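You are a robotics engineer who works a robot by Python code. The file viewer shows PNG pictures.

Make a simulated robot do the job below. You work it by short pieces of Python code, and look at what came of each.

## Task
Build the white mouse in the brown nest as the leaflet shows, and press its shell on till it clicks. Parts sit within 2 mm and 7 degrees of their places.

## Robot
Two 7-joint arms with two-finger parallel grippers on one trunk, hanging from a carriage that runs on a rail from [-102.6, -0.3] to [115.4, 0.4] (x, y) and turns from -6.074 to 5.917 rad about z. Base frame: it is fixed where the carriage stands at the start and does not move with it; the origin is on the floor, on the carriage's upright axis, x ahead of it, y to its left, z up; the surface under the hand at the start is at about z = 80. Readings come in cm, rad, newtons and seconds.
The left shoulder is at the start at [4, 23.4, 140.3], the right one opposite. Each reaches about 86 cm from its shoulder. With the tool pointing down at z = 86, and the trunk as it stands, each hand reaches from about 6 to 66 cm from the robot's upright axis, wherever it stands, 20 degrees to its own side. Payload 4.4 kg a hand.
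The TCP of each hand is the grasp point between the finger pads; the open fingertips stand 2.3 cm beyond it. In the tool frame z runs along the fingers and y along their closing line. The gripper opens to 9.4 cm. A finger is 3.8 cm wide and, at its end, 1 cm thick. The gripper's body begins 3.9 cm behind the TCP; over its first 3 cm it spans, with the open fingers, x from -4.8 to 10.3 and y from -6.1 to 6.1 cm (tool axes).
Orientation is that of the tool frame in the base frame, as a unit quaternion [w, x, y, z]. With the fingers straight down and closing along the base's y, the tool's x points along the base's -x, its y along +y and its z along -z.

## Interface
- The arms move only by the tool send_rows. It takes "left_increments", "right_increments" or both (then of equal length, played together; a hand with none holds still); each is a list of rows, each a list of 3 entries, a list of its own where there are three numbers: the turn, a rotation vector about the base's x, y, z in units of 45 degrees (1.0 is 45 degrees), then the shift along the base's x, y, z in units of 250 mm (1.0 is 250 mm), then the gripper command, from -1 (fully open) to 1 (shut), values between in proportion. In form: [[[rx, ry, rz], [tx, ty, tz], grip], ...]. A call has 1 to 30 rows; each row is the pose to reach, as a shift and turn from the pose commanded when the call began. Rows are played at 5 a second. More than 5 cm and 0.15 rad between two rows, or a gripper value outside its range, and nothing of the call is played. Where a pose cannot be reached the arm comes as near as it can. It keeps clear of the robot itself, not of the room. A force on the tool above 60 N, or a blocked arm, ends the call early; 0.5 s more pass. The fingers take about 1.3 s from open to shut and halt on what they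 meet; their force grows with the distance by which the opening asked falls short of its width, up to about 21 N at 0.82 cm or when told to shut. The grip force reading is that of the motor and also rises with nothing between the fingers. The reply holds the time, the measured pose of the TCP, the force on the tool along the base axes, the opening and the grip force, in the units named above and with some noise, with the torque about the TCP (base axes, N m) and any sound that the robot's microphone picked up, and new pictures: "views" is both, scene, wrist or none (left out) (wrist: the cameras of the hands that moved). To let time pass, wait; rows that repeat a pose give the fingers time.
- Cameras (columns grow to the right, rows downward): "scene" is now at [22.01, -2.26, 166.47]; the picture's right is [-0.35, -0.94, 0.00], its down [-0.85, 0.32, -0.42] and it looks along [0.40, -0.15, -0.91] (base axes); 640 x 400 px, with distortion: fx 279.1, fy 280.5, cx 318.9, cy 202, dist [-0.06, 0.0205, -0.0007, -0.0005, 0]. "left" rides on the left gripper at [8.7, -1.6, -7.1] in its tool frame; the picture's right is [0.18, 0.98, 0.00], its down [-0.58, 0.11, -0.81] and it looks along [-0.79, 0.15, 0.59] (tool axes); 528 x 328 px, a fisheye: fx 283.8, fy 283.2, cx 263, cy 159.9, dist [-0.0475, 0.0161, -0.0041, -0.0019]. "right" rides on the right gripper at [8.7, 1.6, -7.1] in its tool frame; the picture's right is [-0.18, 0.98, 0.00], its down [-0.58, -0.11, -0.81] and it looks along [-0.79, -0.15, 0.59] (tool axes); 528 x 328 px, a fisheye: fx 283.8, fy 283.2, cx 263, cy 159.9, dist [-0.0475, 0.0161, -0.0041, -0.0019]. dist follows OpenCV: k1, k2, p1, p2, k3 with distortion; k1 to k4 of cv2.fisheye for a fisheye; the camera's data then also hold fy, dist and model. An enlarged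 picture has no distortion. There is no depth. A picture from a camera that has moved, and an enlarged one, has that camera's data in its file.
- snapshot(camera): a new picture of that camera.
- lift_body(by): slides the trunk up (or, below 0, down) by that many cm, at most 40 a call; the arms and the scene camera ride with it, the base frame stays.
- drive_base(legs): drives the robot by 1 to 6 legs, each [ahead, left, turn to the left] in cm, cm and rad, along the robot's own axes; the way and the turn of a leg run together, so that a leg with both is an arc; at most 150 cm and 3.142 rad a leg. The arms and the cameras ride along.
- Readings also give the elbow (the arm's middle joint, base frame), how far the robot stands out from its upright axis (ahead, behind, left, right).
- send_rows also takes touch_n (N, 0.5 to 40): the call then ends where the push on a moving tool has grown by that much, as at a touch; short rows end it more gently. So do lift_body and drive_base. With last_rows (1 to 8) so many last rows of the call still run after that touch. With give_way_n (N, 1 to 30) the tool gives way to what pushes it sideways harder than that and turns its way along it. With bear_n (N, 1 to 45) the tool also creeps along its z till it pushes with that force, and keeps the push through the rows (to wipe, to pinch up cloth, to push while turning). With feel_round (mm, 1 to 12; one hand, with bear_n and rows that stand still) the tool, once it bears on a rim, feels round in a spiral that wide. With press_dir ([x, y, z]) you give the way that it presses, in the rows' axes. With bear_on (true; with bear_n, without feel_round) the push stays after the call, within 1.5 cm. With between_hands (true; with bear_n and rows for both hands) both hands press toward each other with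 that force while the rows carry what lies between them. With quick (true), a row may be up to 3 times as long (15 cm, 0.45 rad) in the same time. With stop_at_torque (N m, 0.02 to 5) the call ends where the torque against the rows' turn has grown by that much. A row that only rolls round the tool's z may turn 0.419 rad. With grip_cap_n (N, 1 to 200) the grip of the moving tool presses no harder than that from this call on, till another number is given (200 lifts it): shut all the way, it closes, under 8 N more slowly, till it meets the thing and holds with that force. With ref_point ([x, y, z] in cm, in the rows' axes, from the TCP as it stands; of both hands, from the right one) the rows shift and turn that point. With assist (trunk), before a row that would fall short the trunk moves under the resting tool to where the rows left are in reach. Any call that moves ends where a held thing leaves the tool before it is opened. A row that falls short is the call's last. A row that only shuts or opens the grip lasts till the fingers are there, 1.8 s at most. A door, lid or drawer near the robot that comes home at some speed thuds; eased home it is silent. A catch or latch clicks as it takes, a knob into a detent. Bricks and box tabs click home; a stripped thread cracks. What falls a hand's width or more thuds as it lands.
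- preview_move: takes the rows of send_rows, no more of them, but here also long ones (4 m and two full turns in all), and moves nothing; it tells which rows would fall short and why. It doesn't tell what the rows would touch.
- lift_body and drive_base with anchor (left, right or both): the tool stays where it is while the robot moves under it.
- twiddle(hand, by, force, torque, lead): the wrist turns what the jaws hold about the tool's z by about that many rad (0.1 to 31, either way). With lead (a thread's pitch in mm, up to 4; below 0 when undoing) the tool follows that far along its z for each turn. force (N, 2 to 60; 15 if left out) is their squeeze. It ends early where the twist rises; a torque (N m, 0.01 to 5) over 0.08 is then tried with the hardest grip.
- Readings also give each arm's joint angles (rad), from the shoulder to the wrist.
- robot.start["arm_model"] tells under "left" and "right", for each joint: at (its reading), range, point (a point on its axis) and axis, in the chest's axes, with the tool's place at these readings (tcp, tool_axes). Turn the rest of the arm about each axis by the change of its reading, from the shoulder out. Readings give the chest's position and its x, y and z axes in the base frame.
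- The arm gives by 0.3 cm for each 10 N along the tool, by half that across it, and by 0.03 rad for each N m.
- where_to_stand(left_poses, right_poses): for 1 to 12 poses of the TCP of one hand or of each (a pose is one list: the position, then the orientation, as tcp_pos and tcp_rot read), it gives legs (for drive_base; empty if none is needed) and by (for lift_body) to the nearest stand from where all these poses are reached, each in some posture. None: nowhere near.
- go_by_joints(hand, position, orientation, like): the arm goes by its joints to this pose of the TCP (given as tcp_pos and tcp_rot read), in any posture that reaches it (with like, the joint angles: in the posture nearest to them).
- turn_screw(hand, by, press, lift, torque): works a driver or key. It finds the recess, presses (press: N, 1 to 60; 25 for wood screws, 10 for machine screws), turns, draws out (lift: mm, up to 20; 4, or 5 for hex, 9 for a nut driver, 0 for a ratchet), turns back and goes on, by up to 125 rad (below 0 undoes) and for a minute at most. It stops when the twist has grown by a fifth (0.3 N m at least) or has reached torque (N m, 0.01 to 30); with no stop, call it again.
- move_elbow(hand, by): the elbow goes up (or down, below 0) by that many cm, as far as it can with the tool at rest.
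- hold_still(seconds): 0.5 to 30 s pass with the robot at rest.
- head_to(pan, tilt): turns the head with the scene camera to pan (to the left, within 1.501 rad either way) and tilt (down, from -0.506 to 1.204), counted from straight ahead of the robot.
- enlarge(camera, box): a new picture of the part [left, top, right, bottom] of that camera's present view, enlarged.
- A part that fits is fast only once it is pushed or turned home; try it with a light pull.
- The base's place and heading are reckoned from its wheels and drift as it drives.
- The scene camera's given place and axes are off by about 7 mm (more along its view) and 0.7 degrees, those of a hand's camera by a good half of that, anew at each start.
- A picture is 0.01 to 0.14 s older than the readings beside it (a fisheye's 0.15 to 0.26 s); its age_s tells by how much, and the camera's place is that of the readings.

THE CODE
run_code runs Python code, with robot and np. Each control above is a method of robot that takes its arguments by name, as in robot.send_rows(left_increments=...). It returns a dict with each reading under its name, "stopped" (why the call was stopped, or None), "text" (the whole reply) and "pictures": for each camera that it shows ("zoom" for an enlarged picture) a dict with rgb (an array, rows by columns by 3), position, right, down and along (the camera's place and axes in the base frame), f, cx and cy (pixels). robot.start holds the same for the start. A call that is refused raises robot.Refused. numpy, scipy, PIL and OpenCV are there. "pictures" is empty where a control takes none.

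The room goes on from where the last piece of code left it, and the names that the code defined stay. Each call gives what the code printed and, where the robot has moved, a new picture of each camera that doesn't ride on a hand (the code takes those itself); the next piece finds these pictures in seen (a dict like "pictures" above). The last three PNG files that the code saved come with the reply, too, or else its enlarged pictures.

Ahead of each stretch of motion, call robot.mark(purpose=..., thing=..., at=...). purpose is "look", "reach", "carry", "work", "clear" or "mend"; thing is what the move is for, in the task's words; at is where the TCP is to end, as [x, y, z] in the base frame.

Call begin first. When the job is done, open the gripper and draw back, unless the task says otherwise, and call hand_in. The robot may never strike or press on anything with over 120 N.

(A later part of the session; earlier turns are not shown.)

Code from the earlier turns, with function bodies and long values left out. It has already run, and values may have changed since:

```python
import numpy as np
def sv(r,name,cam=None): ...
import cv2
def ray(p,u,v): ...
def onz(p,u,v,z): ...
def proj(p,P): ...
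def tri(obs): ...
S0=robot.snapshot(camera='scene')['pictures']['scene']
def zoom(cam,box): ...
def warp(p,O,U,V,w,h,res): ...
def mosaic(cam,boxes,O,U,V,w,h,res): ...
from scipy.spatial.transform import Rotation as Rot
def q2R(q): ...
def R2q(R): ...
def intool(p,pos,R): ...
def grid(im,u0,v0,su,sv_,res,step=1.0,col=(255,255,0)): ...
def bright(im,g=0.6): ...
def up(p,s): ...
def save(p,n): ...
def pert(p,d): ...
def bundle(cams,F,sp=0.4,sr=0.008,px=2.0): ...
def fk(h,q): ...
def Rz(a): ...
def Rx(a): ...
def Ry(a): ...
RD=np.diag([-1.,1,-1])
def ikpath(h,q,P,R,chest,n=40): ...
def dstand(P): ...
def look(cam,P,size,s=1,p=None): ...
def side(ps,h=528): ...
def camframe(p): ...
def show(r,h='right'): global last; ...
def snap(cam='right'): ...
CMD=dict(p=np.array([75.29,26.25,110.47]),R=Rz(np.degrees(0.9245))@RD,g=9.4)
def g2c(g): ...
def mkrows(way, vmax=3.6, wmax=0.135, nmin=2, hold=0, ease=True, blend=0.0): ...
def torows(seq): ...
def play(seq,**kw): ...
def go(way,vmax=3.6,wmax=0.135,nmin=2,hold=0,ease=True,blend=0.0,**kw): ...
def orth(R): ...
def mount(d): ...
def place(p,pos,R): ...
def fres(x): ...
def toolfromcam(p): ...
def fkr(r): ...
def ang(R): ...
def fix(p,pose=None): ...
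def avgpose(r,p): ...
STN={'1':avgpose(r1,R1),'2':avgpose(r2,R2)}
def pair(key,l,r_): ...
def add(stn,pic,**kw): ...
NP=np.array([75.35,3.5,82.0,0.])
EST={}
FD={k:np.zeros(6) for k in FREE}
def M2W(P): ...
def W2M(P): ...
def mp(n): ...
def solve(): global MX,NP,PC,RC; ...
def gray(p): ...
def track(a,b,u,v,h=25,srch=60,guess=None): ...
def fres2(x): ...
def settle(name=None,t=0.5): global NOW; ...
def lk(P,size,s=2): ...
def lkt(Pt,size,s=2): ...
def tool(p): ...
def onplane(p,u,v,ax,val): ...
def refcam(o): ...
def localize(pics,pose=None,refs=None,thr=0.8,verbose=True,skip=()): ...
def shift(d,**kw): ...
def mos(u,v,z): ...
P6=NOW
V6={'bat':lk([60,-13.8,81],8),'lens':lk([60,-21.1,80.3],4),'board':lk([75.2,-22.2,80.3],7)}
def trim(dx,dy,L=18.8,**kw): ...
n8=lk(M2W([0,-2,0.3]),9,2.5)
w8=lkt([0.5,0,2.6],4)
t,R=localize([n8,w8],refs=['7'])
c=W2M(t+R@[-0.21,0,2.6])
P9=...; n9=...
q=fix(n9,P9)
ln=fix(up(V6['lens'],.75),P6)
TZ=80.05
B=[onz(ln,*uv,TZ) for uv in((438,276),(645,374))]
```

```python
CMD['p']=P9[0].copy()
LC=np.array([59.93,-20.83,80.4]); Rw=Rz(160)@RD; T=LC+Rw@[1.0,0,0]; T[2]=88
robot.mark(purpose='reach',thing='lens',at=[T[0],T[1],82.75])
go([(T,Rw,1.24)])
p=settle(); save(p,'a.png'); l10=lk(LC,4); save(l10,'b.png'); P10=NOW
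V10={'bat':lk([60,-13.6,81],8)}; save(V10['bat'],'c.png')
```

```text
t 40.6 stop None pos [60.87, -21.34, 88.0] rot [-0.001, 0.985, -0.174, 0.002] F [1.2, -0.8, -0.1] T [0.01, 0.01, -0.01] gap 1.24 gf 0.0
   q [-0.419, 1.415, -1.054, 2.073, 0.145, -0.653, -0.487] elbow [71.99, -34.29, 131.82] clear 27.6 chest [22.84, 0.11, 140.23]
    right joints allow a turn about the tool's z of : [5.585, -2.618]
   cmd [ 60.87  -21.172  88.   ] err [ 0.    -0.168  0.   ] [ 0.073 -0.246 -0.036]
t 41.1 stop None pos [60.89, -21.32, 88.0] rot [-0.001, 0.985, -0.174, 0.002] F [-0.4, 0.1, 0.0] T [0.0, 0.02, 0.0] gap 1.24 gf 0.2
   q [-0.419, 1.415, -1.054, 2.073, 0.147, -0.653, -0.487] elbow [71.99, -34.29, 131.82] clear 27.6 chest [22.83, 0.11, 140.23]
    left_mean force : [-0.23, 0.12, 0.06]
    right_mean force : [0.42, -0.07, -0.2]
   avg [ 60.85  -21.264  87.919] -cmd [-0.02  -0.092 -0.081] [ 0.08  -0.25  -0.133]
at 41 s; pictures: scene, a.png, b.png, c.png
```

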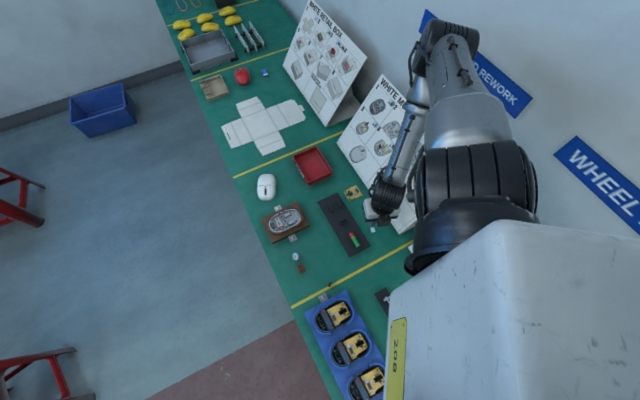

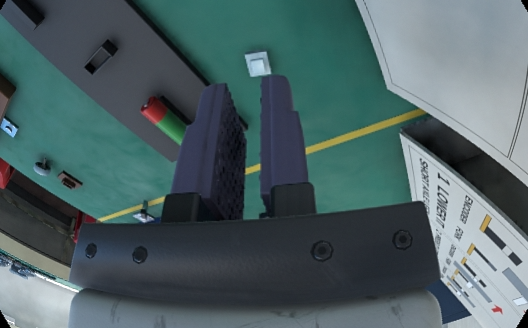

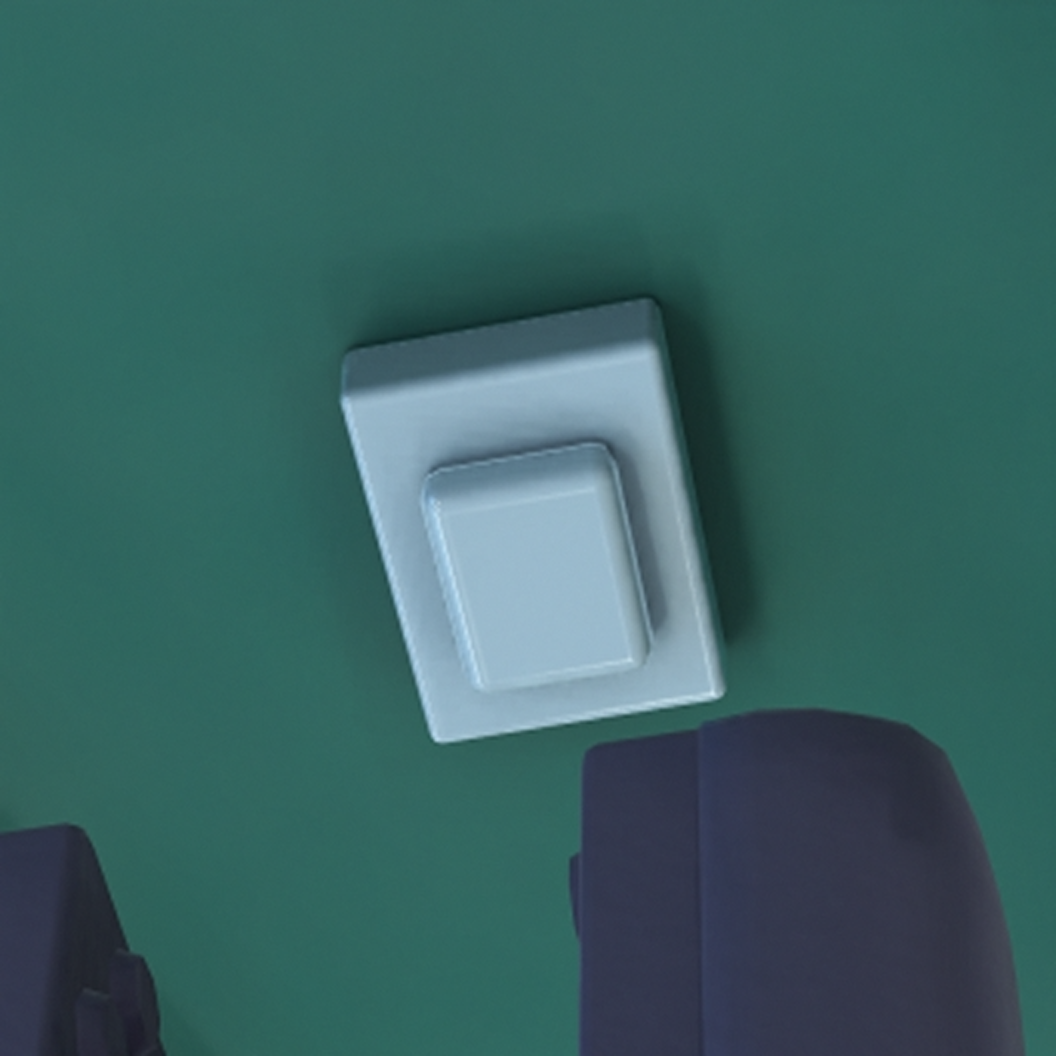

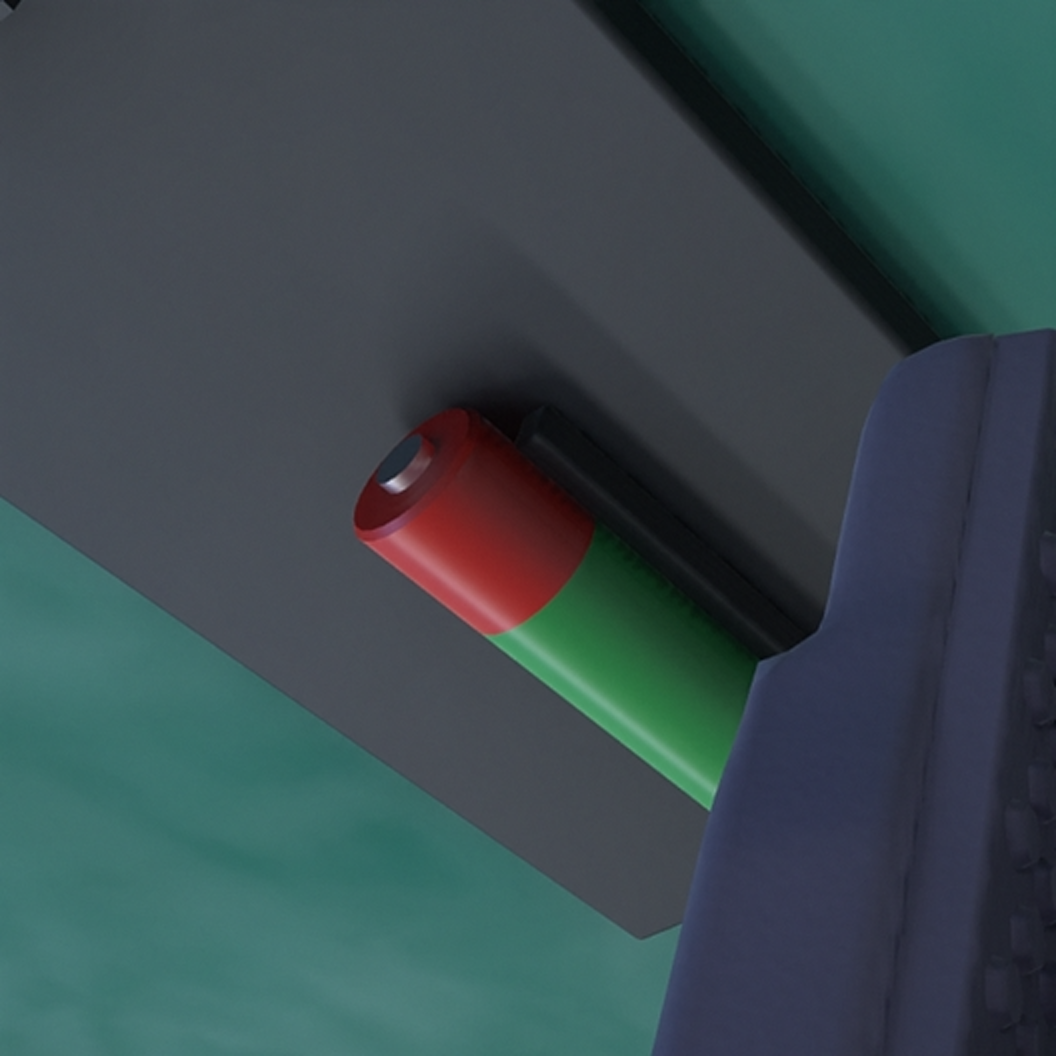

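```python
l=fix(l10,P10); pr_=[((423,315),(724,697)),((630,413),(433,746)),((524,531),(338,396)),((322,440),(662,340))]
for a,b in pr_: print(tri([(ln,*a),(l,*b)]))
for z in (80.3,80.4,80.5):
    C=np.array([onz(l,*b,z) for a,b in pr_]); d=C[2]+C[3]-C[0]-C[1]; e=C[0]+C[3]-C[1]-C[2]; print(z,C.mean(0),[round(np.linalg.norm(C[i]-C[(i+1)%4]),3) for i in range(4)],np.degrees(np.arctan2(d[1],d[0])),np.degrees(np.arctan2(e[1],e[0])))
print(onz(l,343,350,80.05),onz(l,657,294,80.05),onz(l,338,396,80.4),onz(l,662,340,80.4))
for z in (80.5,80.55,80.6,80.65): print(z,np.mean([onz(l,*uv,z) for uv in((441,515),(600,488),(633,661),(483,685))],0))
```

```text
(array([ 58.916, -21.165,  80.379]), [0.02, 0.02])
(array([ 59.329, -19.964,  80.384]), [0.01, 0.01])
(array([ 60.933, -20.525,  80.386]), [0.02, 0.02])
(array([ 60.494, -21.746,  80.374]), [0.03, 0.03])
80.3 [ 59.867 -20.843  80.3  ] [np.float64(1.289), np.float64(1.709), np.float64(1.322), np.float64(1.694)] -19.998268615458464 -109.13751523395484
80.4 [ 59.924 -20.879  80.4  ] [np.float64(1.28), np.float64(1.697), np.float64(1.312), np.float64(1.682)] -19.99826861545865 -109.13751523395489
80.5 [ 59.982 -20.916  80.5  ] [np.float64(1.271), np.float64(1.685), np.float64(1.303), np.float64(1.67)] -19.998268615458542 -109.13751523395486
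[ 60.922 -20.545  80.05 ] [ 60.496 -21.763  80.05 ] [ 60.937 -20.55   80.4  ] [ 60.499 -21.787  80.4  ]
80.5 [ 59.834 -20.824  80.5  ]
80.55 [ 59.863 -20.843  80.55 ]
80.6 [ 59.893 -20.861  80.6  ]
80.65 [ 59.922 -20.88   80.65 ]
at 41 s; pictures: none, as the robot has not moved
```

```python
CMD['p']=P10[0].copy()
LC=np.array([59.915,-20.87,80.38]); Rw=Rz(160.4)@RD; T=LC+Rw@[1.0,0,0]; T[2]=82.74
go([(T,Rw,None)],vmax=2.0)
p=settle(); l11=lkt([-0.3,0,2.3],3); P11=NOW
def overlay(p,polys,col=(255,0,0),g=0.7):
    im=bright(np.asarray(p['rgb']),g).copy()
    for P in polys:
        uv=proj(p,P); cv2.polylines(im,[np.round(uv*16).astype(np.int32)],True,col,1,cv2.LINE_AA,4)
    return im
def rect(c,a,b,yaw): return np.array(c)+np.array([[a,b,0],[a,-b,0],[-a,-b,0],[-a,b,0]])/2@Rz(yaw).T
save(overlay(fix(l11,P11),[rect(LC,1.7,1.3,-19.7),rect(LC-[0,0,.35],1.7,1.3,-19.7),rect(LC+[0,0,.25],1.0,.8,-19.7)]),'a.png')
```

```text
t 42.4 stop None pos [60.89, -21.21, 82.74] rot [-0.001, 0.985, -0.172, 0.002] F [-0.4, -0.6, 0.2] T [-0.01, 0.04, 0.04] gap 1.24 gf 0.0
   q [-0.37, 1.281, -1.072, 1.906, 0.185, -0.613, -0.592] elbow [69.97, -34.56, 127.4] clear 23.4 chest [22.82, 0.11, 140.23]
    right joints allow a turn about the tool's z of : [5.76, -3.142]
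   cmd [ 60.857 -21.205  82.74 ] err [ 0.033 -0.005  0.   ] [ 0.074 -0.245 -0.21 ]
t 42.9 stop None pos [60.9, -21.23, 82.76] rot [-0.001, 0.985, -0.172, 0.002] F [0.3, -0.3, -0.1] T [0.04, -0.01, 0.03] gap 1.24 gf 0.0
   q [-0.37, 1.283, -1.072, 1.906, 0.185, -0.614, -0.59] elbow [69.97, -34.56, 127.4] clear 23.4 chest [22.83, 0.11, 140.23]
    left_mean force : [-0.56, -0.56, -0.02]
    right_mean force : [-0.22, -0.32, -0.21]
   avg [ 60.863 -21.172  82.751] -cmd [0.006 0.033 0.011] [ 0.15  -0.232 -0.157]
at 43 s; pictures: scene, a.png
```

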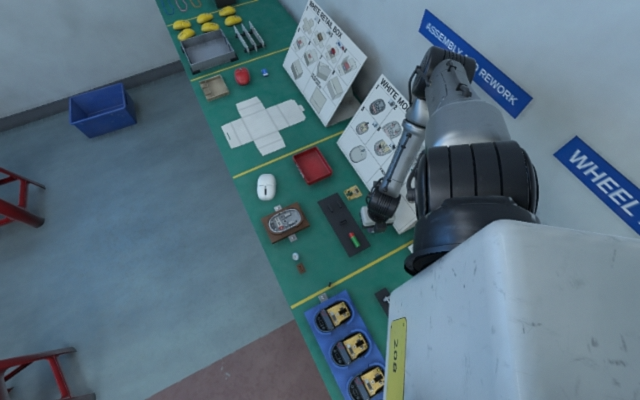

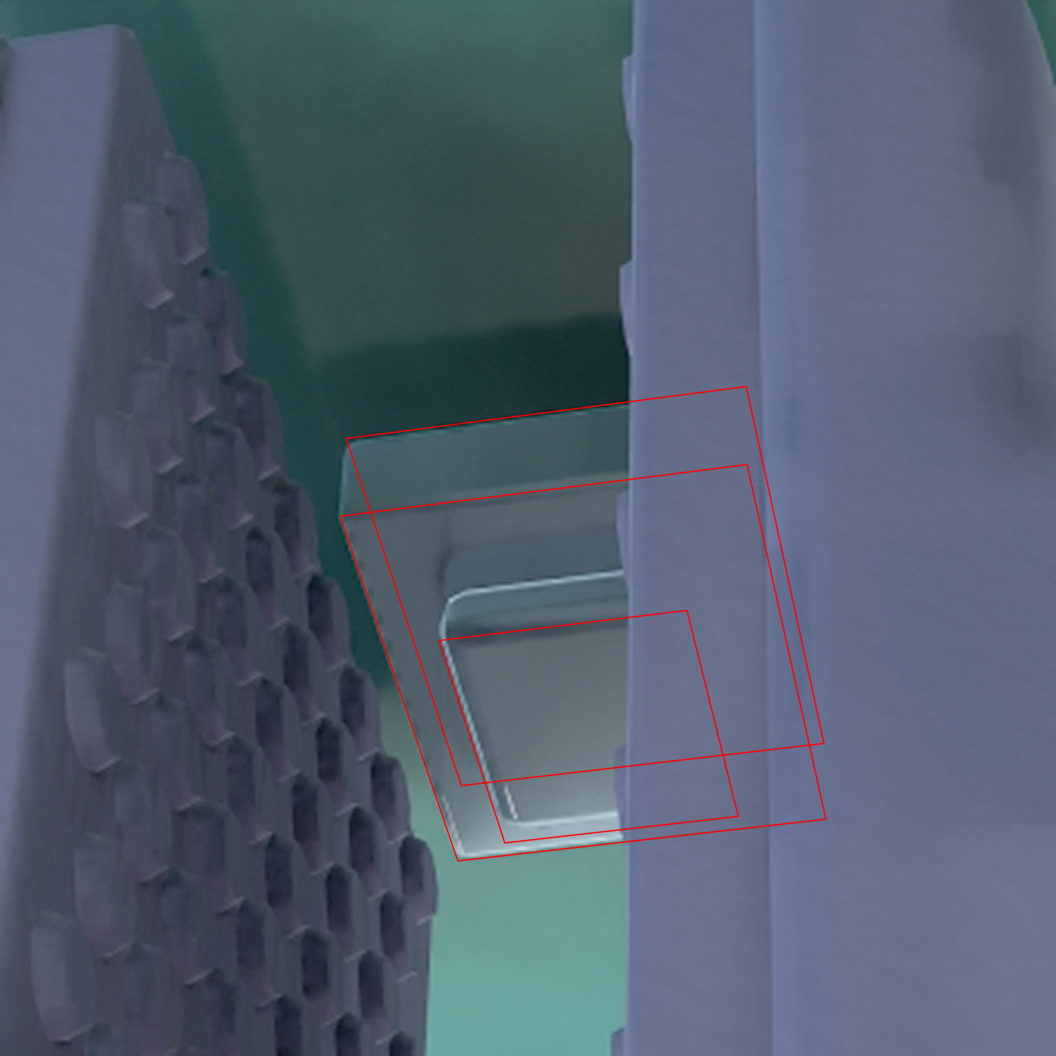

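```python
go([(None,None,0)],nmin=1,grip_cap_n=4)
p=settle(); l12=lkt([-0.3,0,2.3],3); P12=NOW
LP=[rect(LC,1.7,1.3,-19.7),rect(LC-[0,0,.35],1.7,1.3,-19.7),rect(LC+[0,0,.2],1.0,.8,-19.7)]
save(overlay(fix(l12,P12),LP),'a.png'); print(P12[1].T@(LC-P12[0]))
```

```text
t 43.8 stop None pos [60.89, -21.26, 82.77] rot [-0.001, 0.985, -0.172, 0.002] F [0.7, 0.5, -0.3] T [-0.01, -0.01, 0.01] gap 0.72 gf 11.1
   q [-0.372, 1.283, -1.072, 1.906, 0.183, -0.613, -0.588] elbow [69.97, -34.56, 127.4] clear 23.4 chest [22.83, 0.11, 140.23]
    left_mean force : [-0.28, -0.17, -0.31]
    right_mean force : [0.04, 0.09, 0.29]
    right joints allow a turn about the tool's z of : [5.76, -3.142]
   cmd [ 60.857 -21.205  82.74 ] err [ 0.033 -0.055  0.03 ] [ 0.074 -0.245 -0.21 ]
t 44.3 stop None pos [61.01, -21.16, 82.61] rot [-0.001, 0.985, -0.172, 0.002] F [-0.8, -0.7, 0.0] T [0.01, -0.02, -0.02] gap 0.73 gf 10.8
   q [-0.372, 1.283, -1.072, 1.906, 0.183, -0.613, -0.588] elbow [69.97, -34.56, 127.4] clear 23.4 chest [22.83, 0.11, 140.23]
    left_mean force : [0.3, -0.08, -0.28]
    right_mean force : [0.16, 0.07, -0.19]
   avg [ 60.876 -21.184  82.7  ] -cmd [ 0.019  0.021 -0.04 ] [ 0.152 -0.22  -0.165]
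[-1.017  0.038  2.317]
at 44 s; pictures: scene, a.png
```

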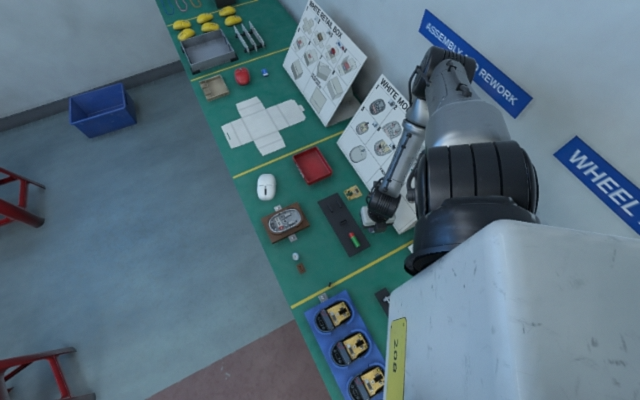

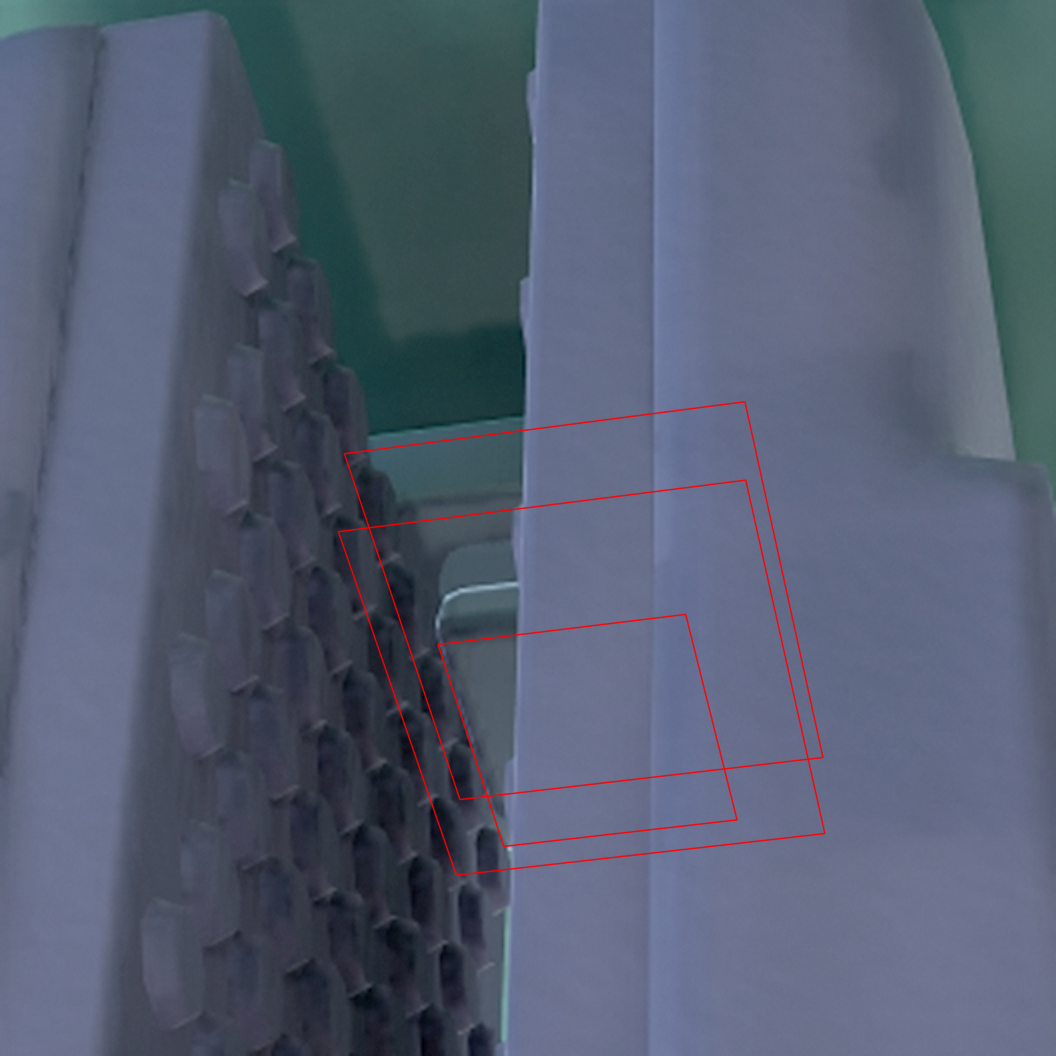

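```python
LT=P11[1].T@(LC-[0,0,0.35]-P11[0]); LT[1]=0; print(LT)
T=M2W([0,-0.01+LT[0],3.9]); RN=Rz(90+NP[3]-0.1)@RD
robot.mark(purpose='carry',thing='lens',at=[T[0],T[1],84.8])
go([([CMD['p'][0],CMD['p'][1],87.5],None,None),([T[0],T[1],87.5],RN,None),(T,None,None)],vmax=3.0,blend=0.7)
settle(); n13=lk(M2W([0,-2,0.3]),9,2.5); l13=lkt([-0.3,0,2.3],3); t,R=localize([n13],refs=['7','3']); save(n13,'a.png'); save(side([bright(l12['rgb'][300:900,250:750]),bright(l13['rgb'][300:900,250:750])]),'b.png')
print(W2M(t+R@LT))
```

```text
[-1.003  0.     2.718]
t 47.6 stop None pos [75.32, 3.04, 85.84] rot [-0.001, 0.709, -0.705, -0.002] F [0.1, 0.3, -0.4] T [0.0, -0.01, 0.0] gap 0.73 gf 10.9
   q [0.105, 0.984, -0.768, 1.686, 0.836, -1.119, -0.093] elbow [70.38, -25.09, 118.13] clear 22.5 chest [22.83, 0.11, 140.23]
    right joints allow a turn about the tool's z of : [4.363, -3.142]
   cmd [75.449  2.729 85.679] err [-0.129  0.311  0.161] [0.243 0.081 0.224]
t 48.1 stop None pos [75.38, 2.78, 85.78] rot [-0.002, 0.709, -0.705, -0.001] F [0.7, -0.1, -0.4] T [0.0, 0.01, 0.03] gap 0.73 gf 10.5
   q [0.101, 0.984, -0.768, 1.684, 0.834, -1.115, -0.093] elbow [70.61, -25.29, 118.13] clear 22.3 chest [22.83, 0.11, 140.23]
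    left_mean force : [-0.23, 0.1, 0.04]
    right_mean force : [0.23, 0.01, -0.07]
   avg [75.331  2.805 85.742] -cmd [-0.118  0.076  0.063] [ 0.152 -0.004  0.216]
loc 14 / 17 ['postFL', 'nv1L', 'nv1R', 'nv2R', 'nv3R', 'nwFRtop', 'nwFRin', 'nv2L', 'nv3L', 'nwRRtop', 'nwRRbot', 'nwFLtop', 'bFR', 'postRR'] rms 0.68 d [0.096 0.089 0.083] [0.012 0.043 0.029] M [-0.021 -0.848  4.046] ang [0.164 0.039 0.246]
[-0.026  0.162  1.331]
at 48 s; pictures: scene, a.png, b.png
```

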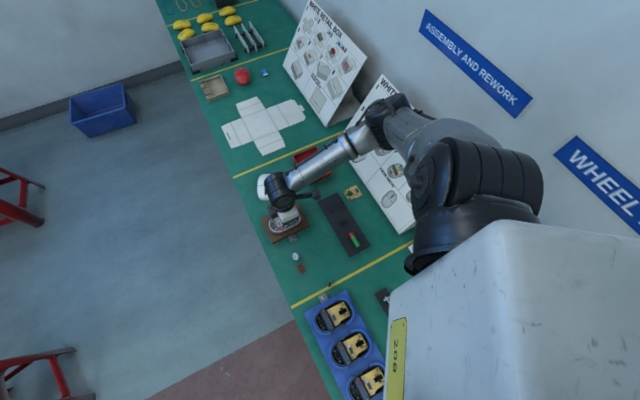

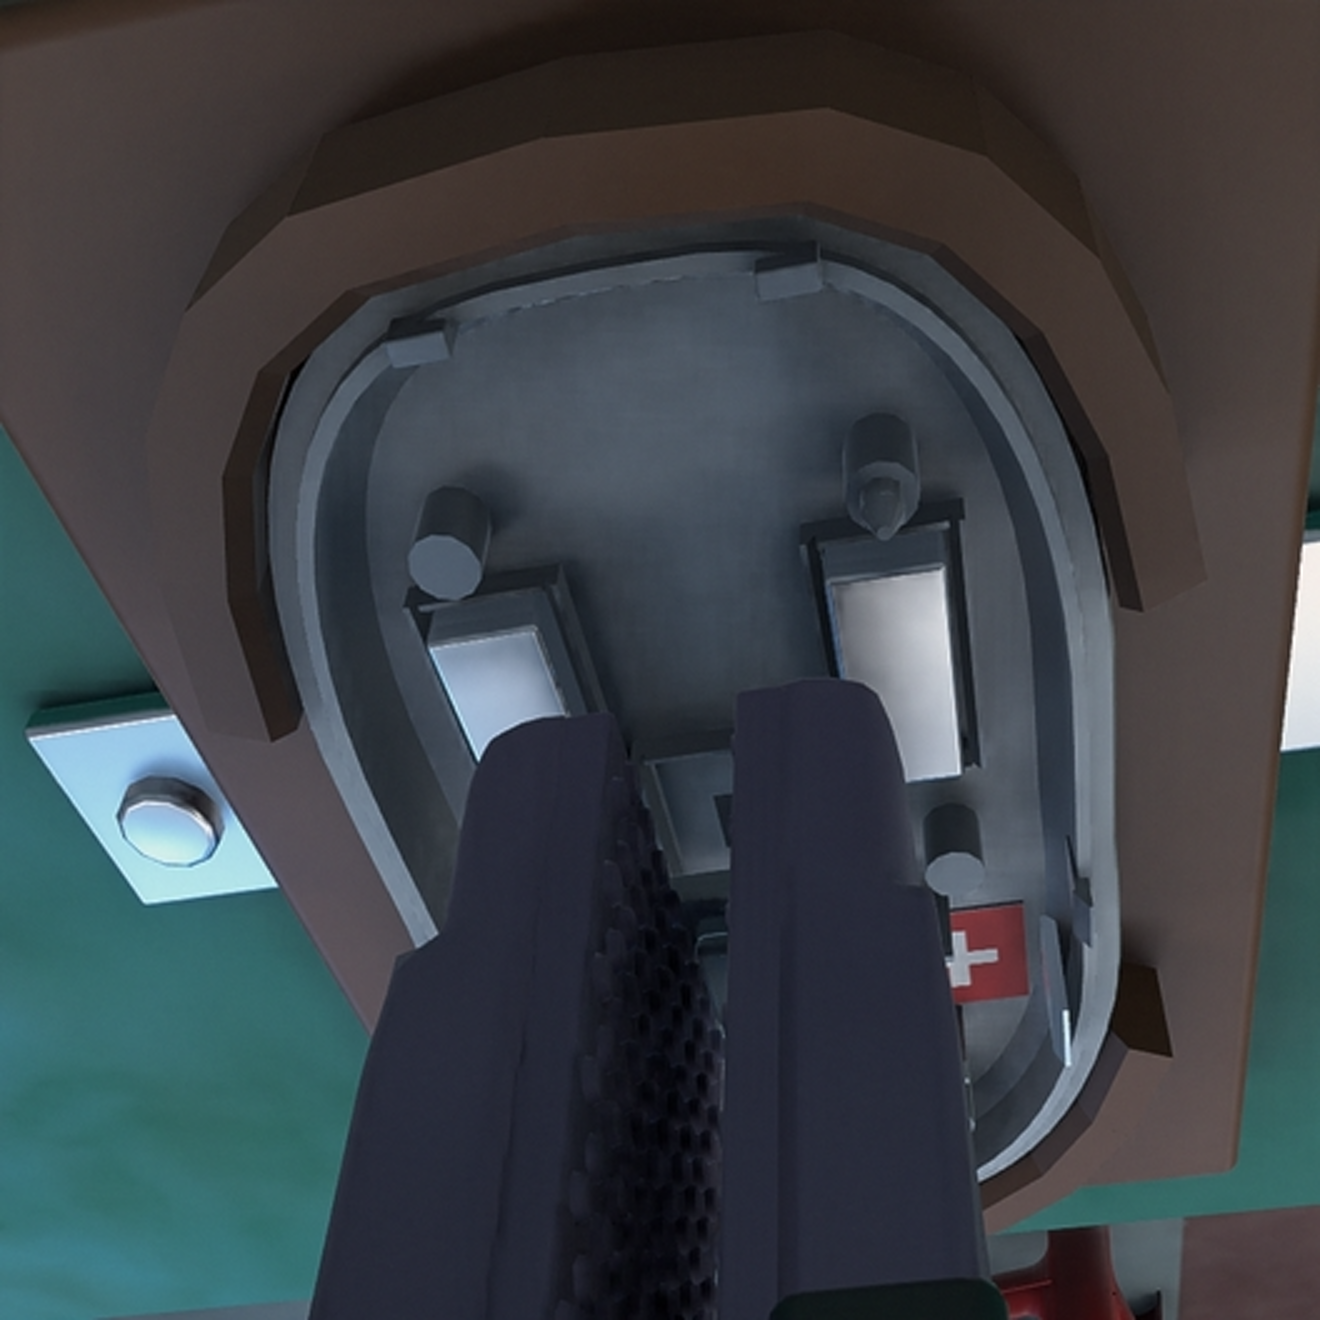

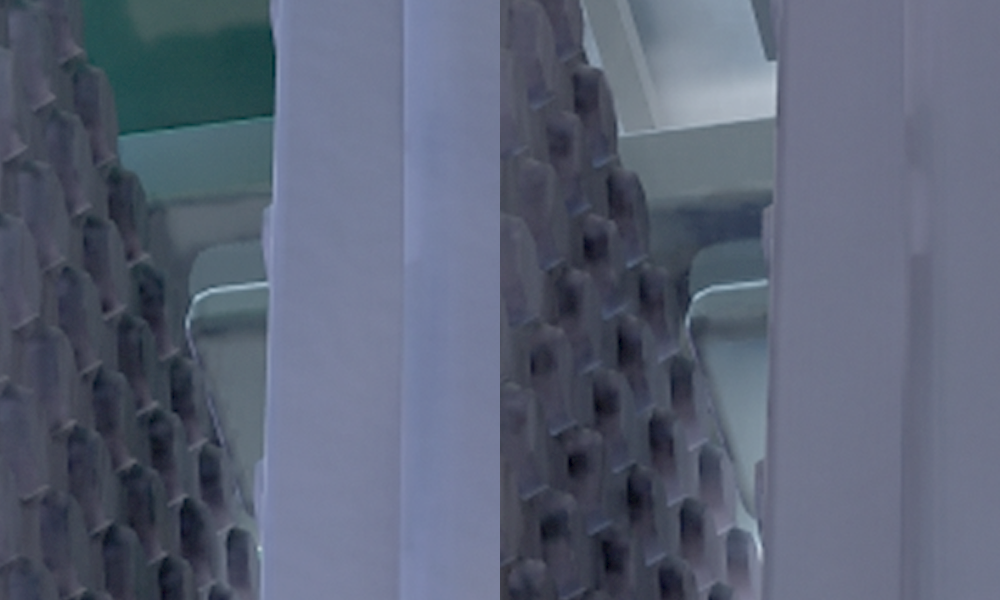

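```python
STN['13']=NOW; EST['13']=(t,R)
add('13',n13,postFL=(445,566),pinFR=(885,534),aFL=(403,609),aFR=(565,584),bFL=(800,546),bFR=(966,517),postRR=(954,873),bRR=(981,765),nv1L=(545,139),nv1R=(826,108),nv2R=(985,155),nv3R=(1094,256),nv2L=(285,217),nv3L=(185,310),nwFRtop=(1208,578),nwFRin=(1142,612),nwRRtop=(1172,1057),nwRRbot=(1157,966),nwFLtop=(272,742),ctR_f=(1066,1011),ctR_r=(1068,1064),plus=(957,958))
def aim(T,t,mean=np.array([-0.01,0.1,0.05]),w=0.5):
    e=w*(t-CMD['p'])+(1-w)*mean; return np.array(T)-e
go([(aim(M2W([-0.01,-0.012,0.23])-R@LT,t),None,None)],vmax=0.5)
settle(); n14=lk(M2W([0,-2,0.3]),9,2.5); l14=lkt([-0.3,0,2.3],3); t,R=localize([n14],refs=['13']); save(bright(l14['rgb']),'a.png')
c=W2M(t+R@LT); print(c)
if abs(c[0])<0.06 and abs(c[1]+0.012)<0.06:
    robot.mark(purpose='clear',thing='lens',at=list(CMD['p']+[0,0,4.5]))
    go([(None,None,1.08)],nmin=1,hold=1)
    shift([0,0,4.5],vmax=1.5)
    settle(); n15=lk(M2W([0,-2,0.3]),9,2.5); P15=localize([n15],refs=['13']); save(n15,'b.png')
```

```text
t 49.3 stop None pos [75.48, 2.66, 84.72] rot [-0.001, 0.709, -0.705, -0.002] F [-0.3, -1.7, -0.1] T [-0.01, 0.01, -0.03] gap 0.73 gf 10.9
   q [0.099, 0.969, -0.775, 1.651, 0.827, -1.094, -0.106] elbow [70.26, -25.2, 117.89] clear 22.2 chest [22.83, 0.11, 140.23]
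    right joints allow a turn about the tool's z of : [4.363, -3.142]
   cmd [75.459  2.587 84.626] err [0.021 0.073 0.094] [0.243 0.081 0.224]
t 49.8 stop None pos [75.49, 2.68, 84.74] rot [-0.001, 0.709, -0.705, -0.002] F [0.3, 0.5, 0.2] T [0.01, -0.01, -0.02] gap 0.73 gf 10.6
   q [0.099, 0.969, -0.775, 1.651, 0.827, -1.096, -0.106] elbow [70.17, -24.74, 117.58] clear 22.5 chest [22.83, 0.11, 140.23]
    left_mean force : [-0.1, 0.06, -0.17]
    right_mean force : [0.16, 0.03, -0.49]
   avg [75.429  2.624 84.651] -cmd [-0.03   0.037  0.025] [ 0.116 -0.008  0.242]
loc 18 / 19 ['postFL', 'aFL', 'bFR', 'postRR', 'bRR', 'nv1L', 'nv1R', 'nv2R', 'nv3R', 'nv2L', 'nv3L', 'nwFRtop', 'nwFRin', 'nwRRtop', 'nwRRbot', 'nwFLtop', 'ctR_f', 'plus'] rms 0.57 d [0.027 0.064 0.052] [ 0.047  0.032 -0.018] M [ 0.007 -1.054  2.924] ang [0.163 0.024 0.224]
[ 0.004 -0.043  0.208]
t 50.6 stop None pos [75.39, 2.57, 84.66] rot [-0.002, 0.709, -0.705, -0.001] F [0.9, 0.5, 0.2] T [0.0, -0.05, -0.01] gap 1.05 gf 0.0
   q [0.098, 0.97, -0.773, 1.655, 0.826, -1.094, -0.105] elbow [70.27, -25.13, 117.68] clear 22.2 chest [22.83, 0.11, 140.23]
    left_mean force : [0.35, -0.18, -0.01]
    right_mean force : [0.21, 0.15, -0.23]
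    right joints allow a turn about the tool's z of : [4.363, -3.142]
   cmd [75.459  2.587 84.626] err [-0.069 -0.017  0.034] [ 0.243 -0.081  0.224]
t 51.9 stop None pos [75.48, 2.61, 89.18] rot [-0.001, 0.709, -0.705, -0.002] F [0.6, -0.4, 0.3] T [-0.02, 0.0, -0.02] gap 1.02 gf 0.1
   q [0.094, 1.051, -0.744, 1.787, 0.866, -1.159, -0.054] elbow [71.55, -26.45, 120.07] clear 22.5 chest [22.83, 0.11, 140.23]
    right joints allow a turn about the tool's z of : [4.363, -3.142]
   cmd [75.459  2.587 89.126] err [0.021 0.023 0.054] [0.243 0.081 0.224]
t 52.4 stop None pos [75.5, 2.6, 89.17] rot [-0.001, 0.709, -0.705, -0.002] F [0.4, 0.3, 0.0] T [0.0, 0.01, -0.01] gap 1.02 gf 0.1
   q [0.094, 1.051, -0.744, 1.787, 0.866, -1.159, -0.054] elbow [71.55, -26.45, 120.07] clear 22.5 chest [22.83, 0.11, 140.23]
    left_mean force : [-0.18, 0.0, 0.42]
    right_mean force : [-0.22, 0.39, 0.03]
   avg [75.391  2.569 89.128] -cmd [-0.068 -0.019  0.002] [ 0.176 -0.025  0.219]
loc 13 / 14 ['postFL', 'aFL', 'bFL', 'bFR', 'postRR', 'bRR', 'nv3R', 'nv2L', 'nv3L', 'nwRRtop', 'nwRRbot', 'nwFLtop', 'ctR_f'] rms 0.66 d [ 0.02  -0.025  0.006] [0.027 0.069 0.023] M [-0.038 -1.198  7.356] ang [0.203 0.044 0.242]
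at 52 s; pictures: scene, a.png, b.png
```

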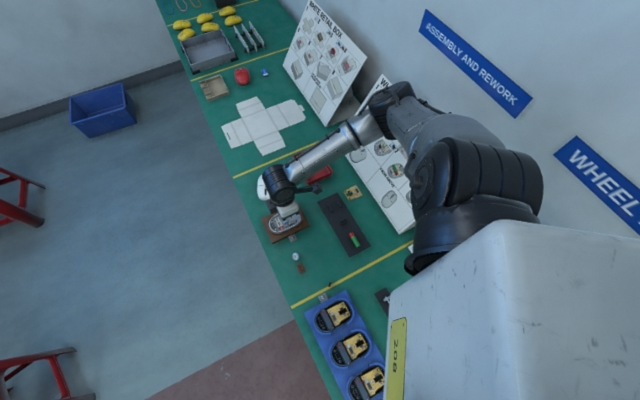

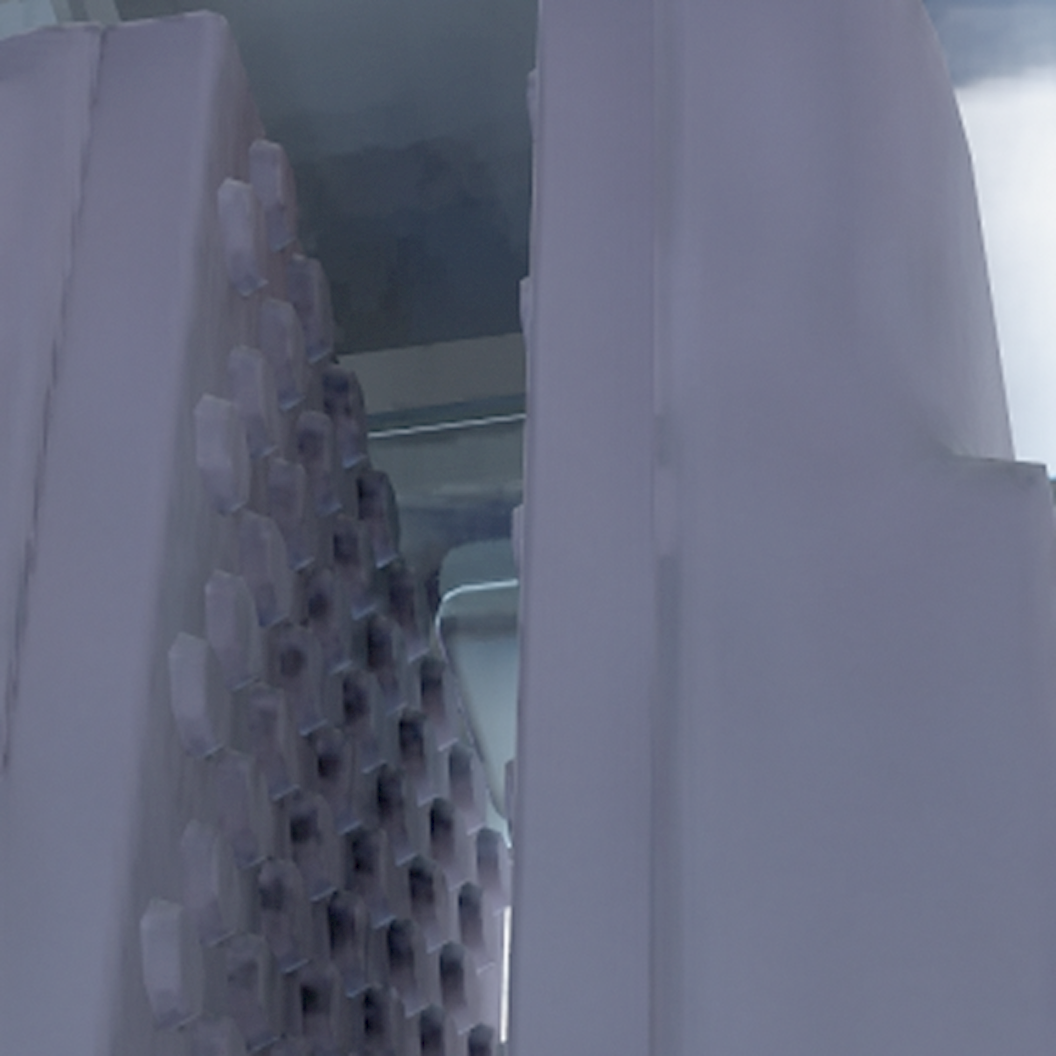

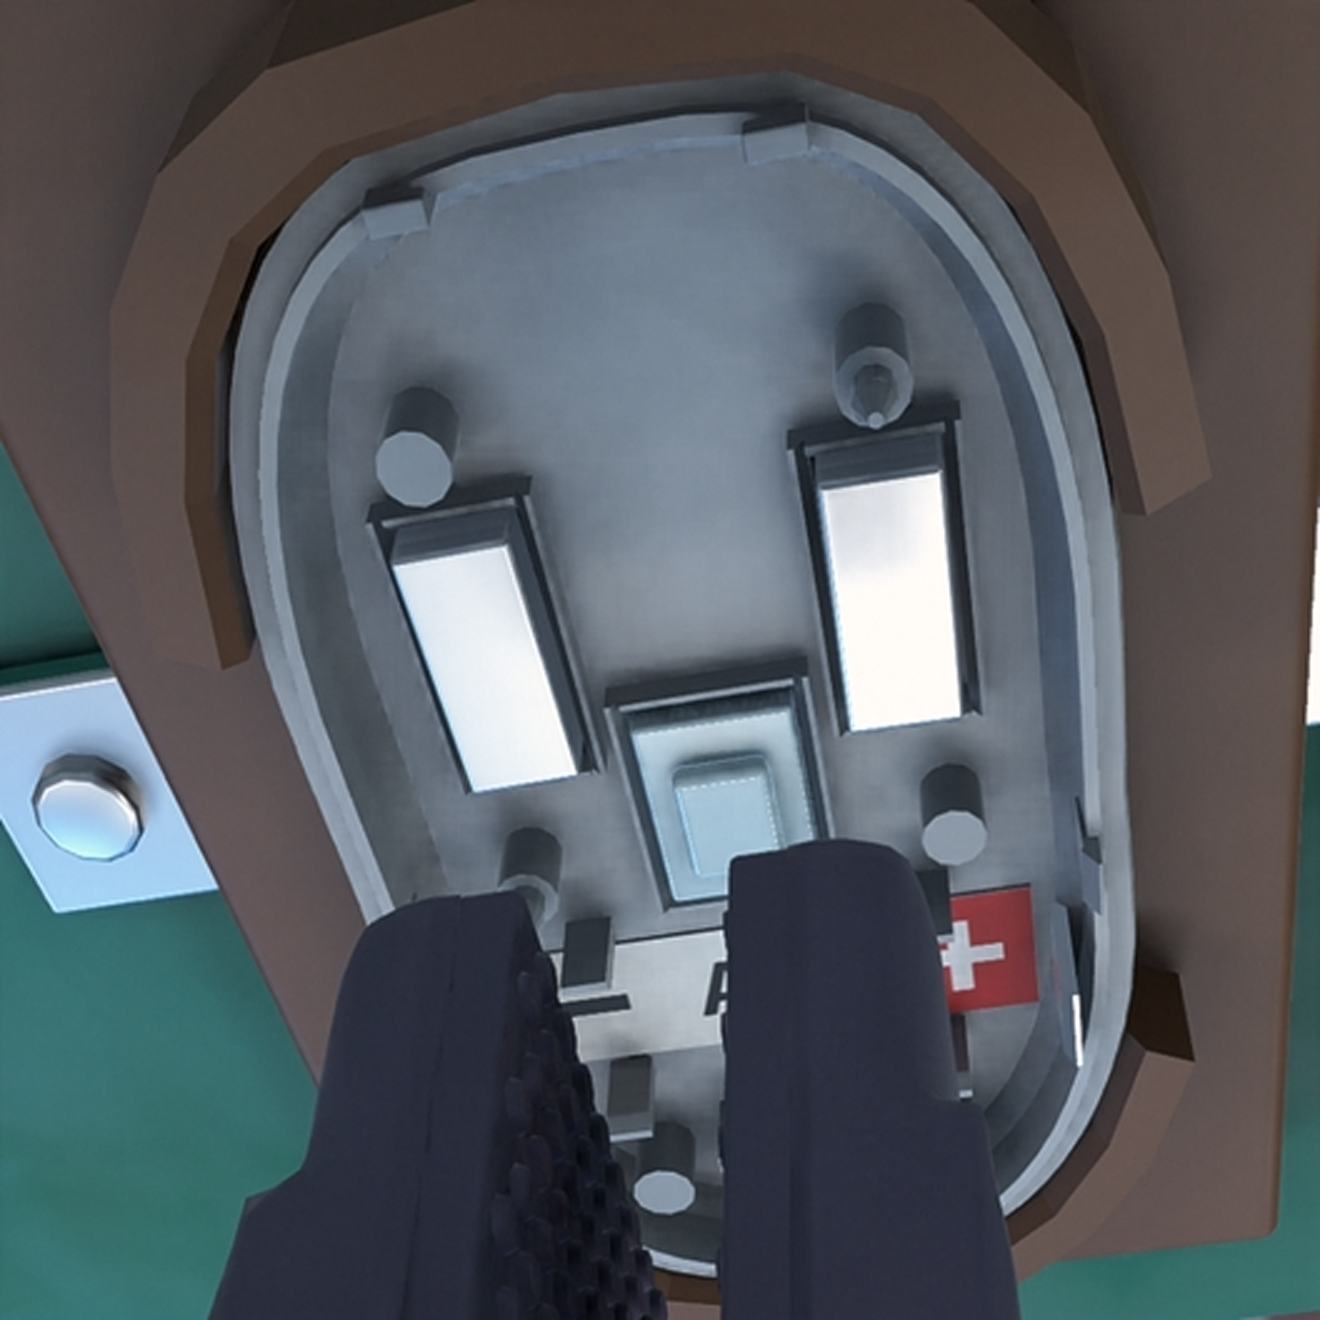

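```python
q=fix(n15,P15); print([W2M(onz(q,*uv,NP[2]+0.35)) for uv in((629,730),(792,704),(675,903))])
S0c=pert(S0,FD['S'])
BC=np.array([mos(*uv,80.2) for uv in((941,604),(1006,605),(1003,718),(939,717))]); print(BC)
q=fix(V6['board'],P6); print([onz(q,*uv,80.21) for uv in((247,320),(606,380),(597,568),(281,517),(320,351))])
CMD['p']=P15[0].copy()
T=(BC[0]+BC[3])/2; T[2]=86.5
robot.mark(purpose='reach',thing='board',at=[T[0],T[1],82.4])
go([([T[0],T[1],89],Rz(-70)@Rz(0)@RD,5.3),(T,Rz(-91)@RD,None)],blend=1)
p=settle(); save(p,'a.png'); b16=lk([T[0],T[1],80.3],6,2.5); save(b16,'b.png'); P16=NOW
```

```text
[array([ 0.634, -0.878,  0.35 ]), array([-0.674, -0.881,  0.35 ]), array([0.629, 0.835, 0.35 ])]
[[ 77.092 -22.149  80.2  ]
 [ 77.036 -24.734  80.2  ]
 [ 72.549 -24.596  80.2  ]
 [ 72.605 -22.051  80.2  ]]
[array([ 72.828, -24.634,  80.21 ]), array([ 72.806, -22.043,  80.21 ]), array([ 77.483, -22.201,  80.21 ]), array([ 77.39 , -24.777,  80.21 ]), array([ 73.227, -24.153,  80.21 ])]
t 58.1 stop None pos [74.88, -22.05, 86.48] rot [0.0, 0.714, 0.701, -0.001] F [0.1, 0.3, -0.7] T [0.03, -0.01, 0.01] gap 5.34 gf 0.1
   q [-0.892, 0.953, 0.143, 1.742, 0.915, -0.895, 2.585] elbow [59.52, -41.0, 124.41] clear 18.7 chest [22.76, -0.02, 140.42]
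    right joints allow a turn about the tool's z of : [2.967, -6.283]
   cmd [ 74.848 -22.1    86.5  ] err [ 0.032  0.05  -0.02 ] [-0.08   0.082 -0.053]
t 58.7 stop None pos [74.89, -22.05, 86.49] rot [0.0, 0.713, 0.701, -0.001] F [-0.9, -0.6, -0.1] T [0.01, -0.02, 0.0] gap 5.34 gf 0.1
   q [-0.892, 0.955, 0.143, 1.742, 0.916, -0.895, 2.583] elbow [59.52, -41.0, 124.41] clear 18.7 chest [22.76, -0.02, 140.42]
    left_mean force : [0.21, 0.14, 0.09]
    right_mean force : [0.03, -0.19, -0.15]
   avg [ 74.85  -22.074  86.567] -cmd [0.002 0.026 0.067] [0.011 0.097 0.163]
at 59 s; pictures: scene, a.png, b.png
```

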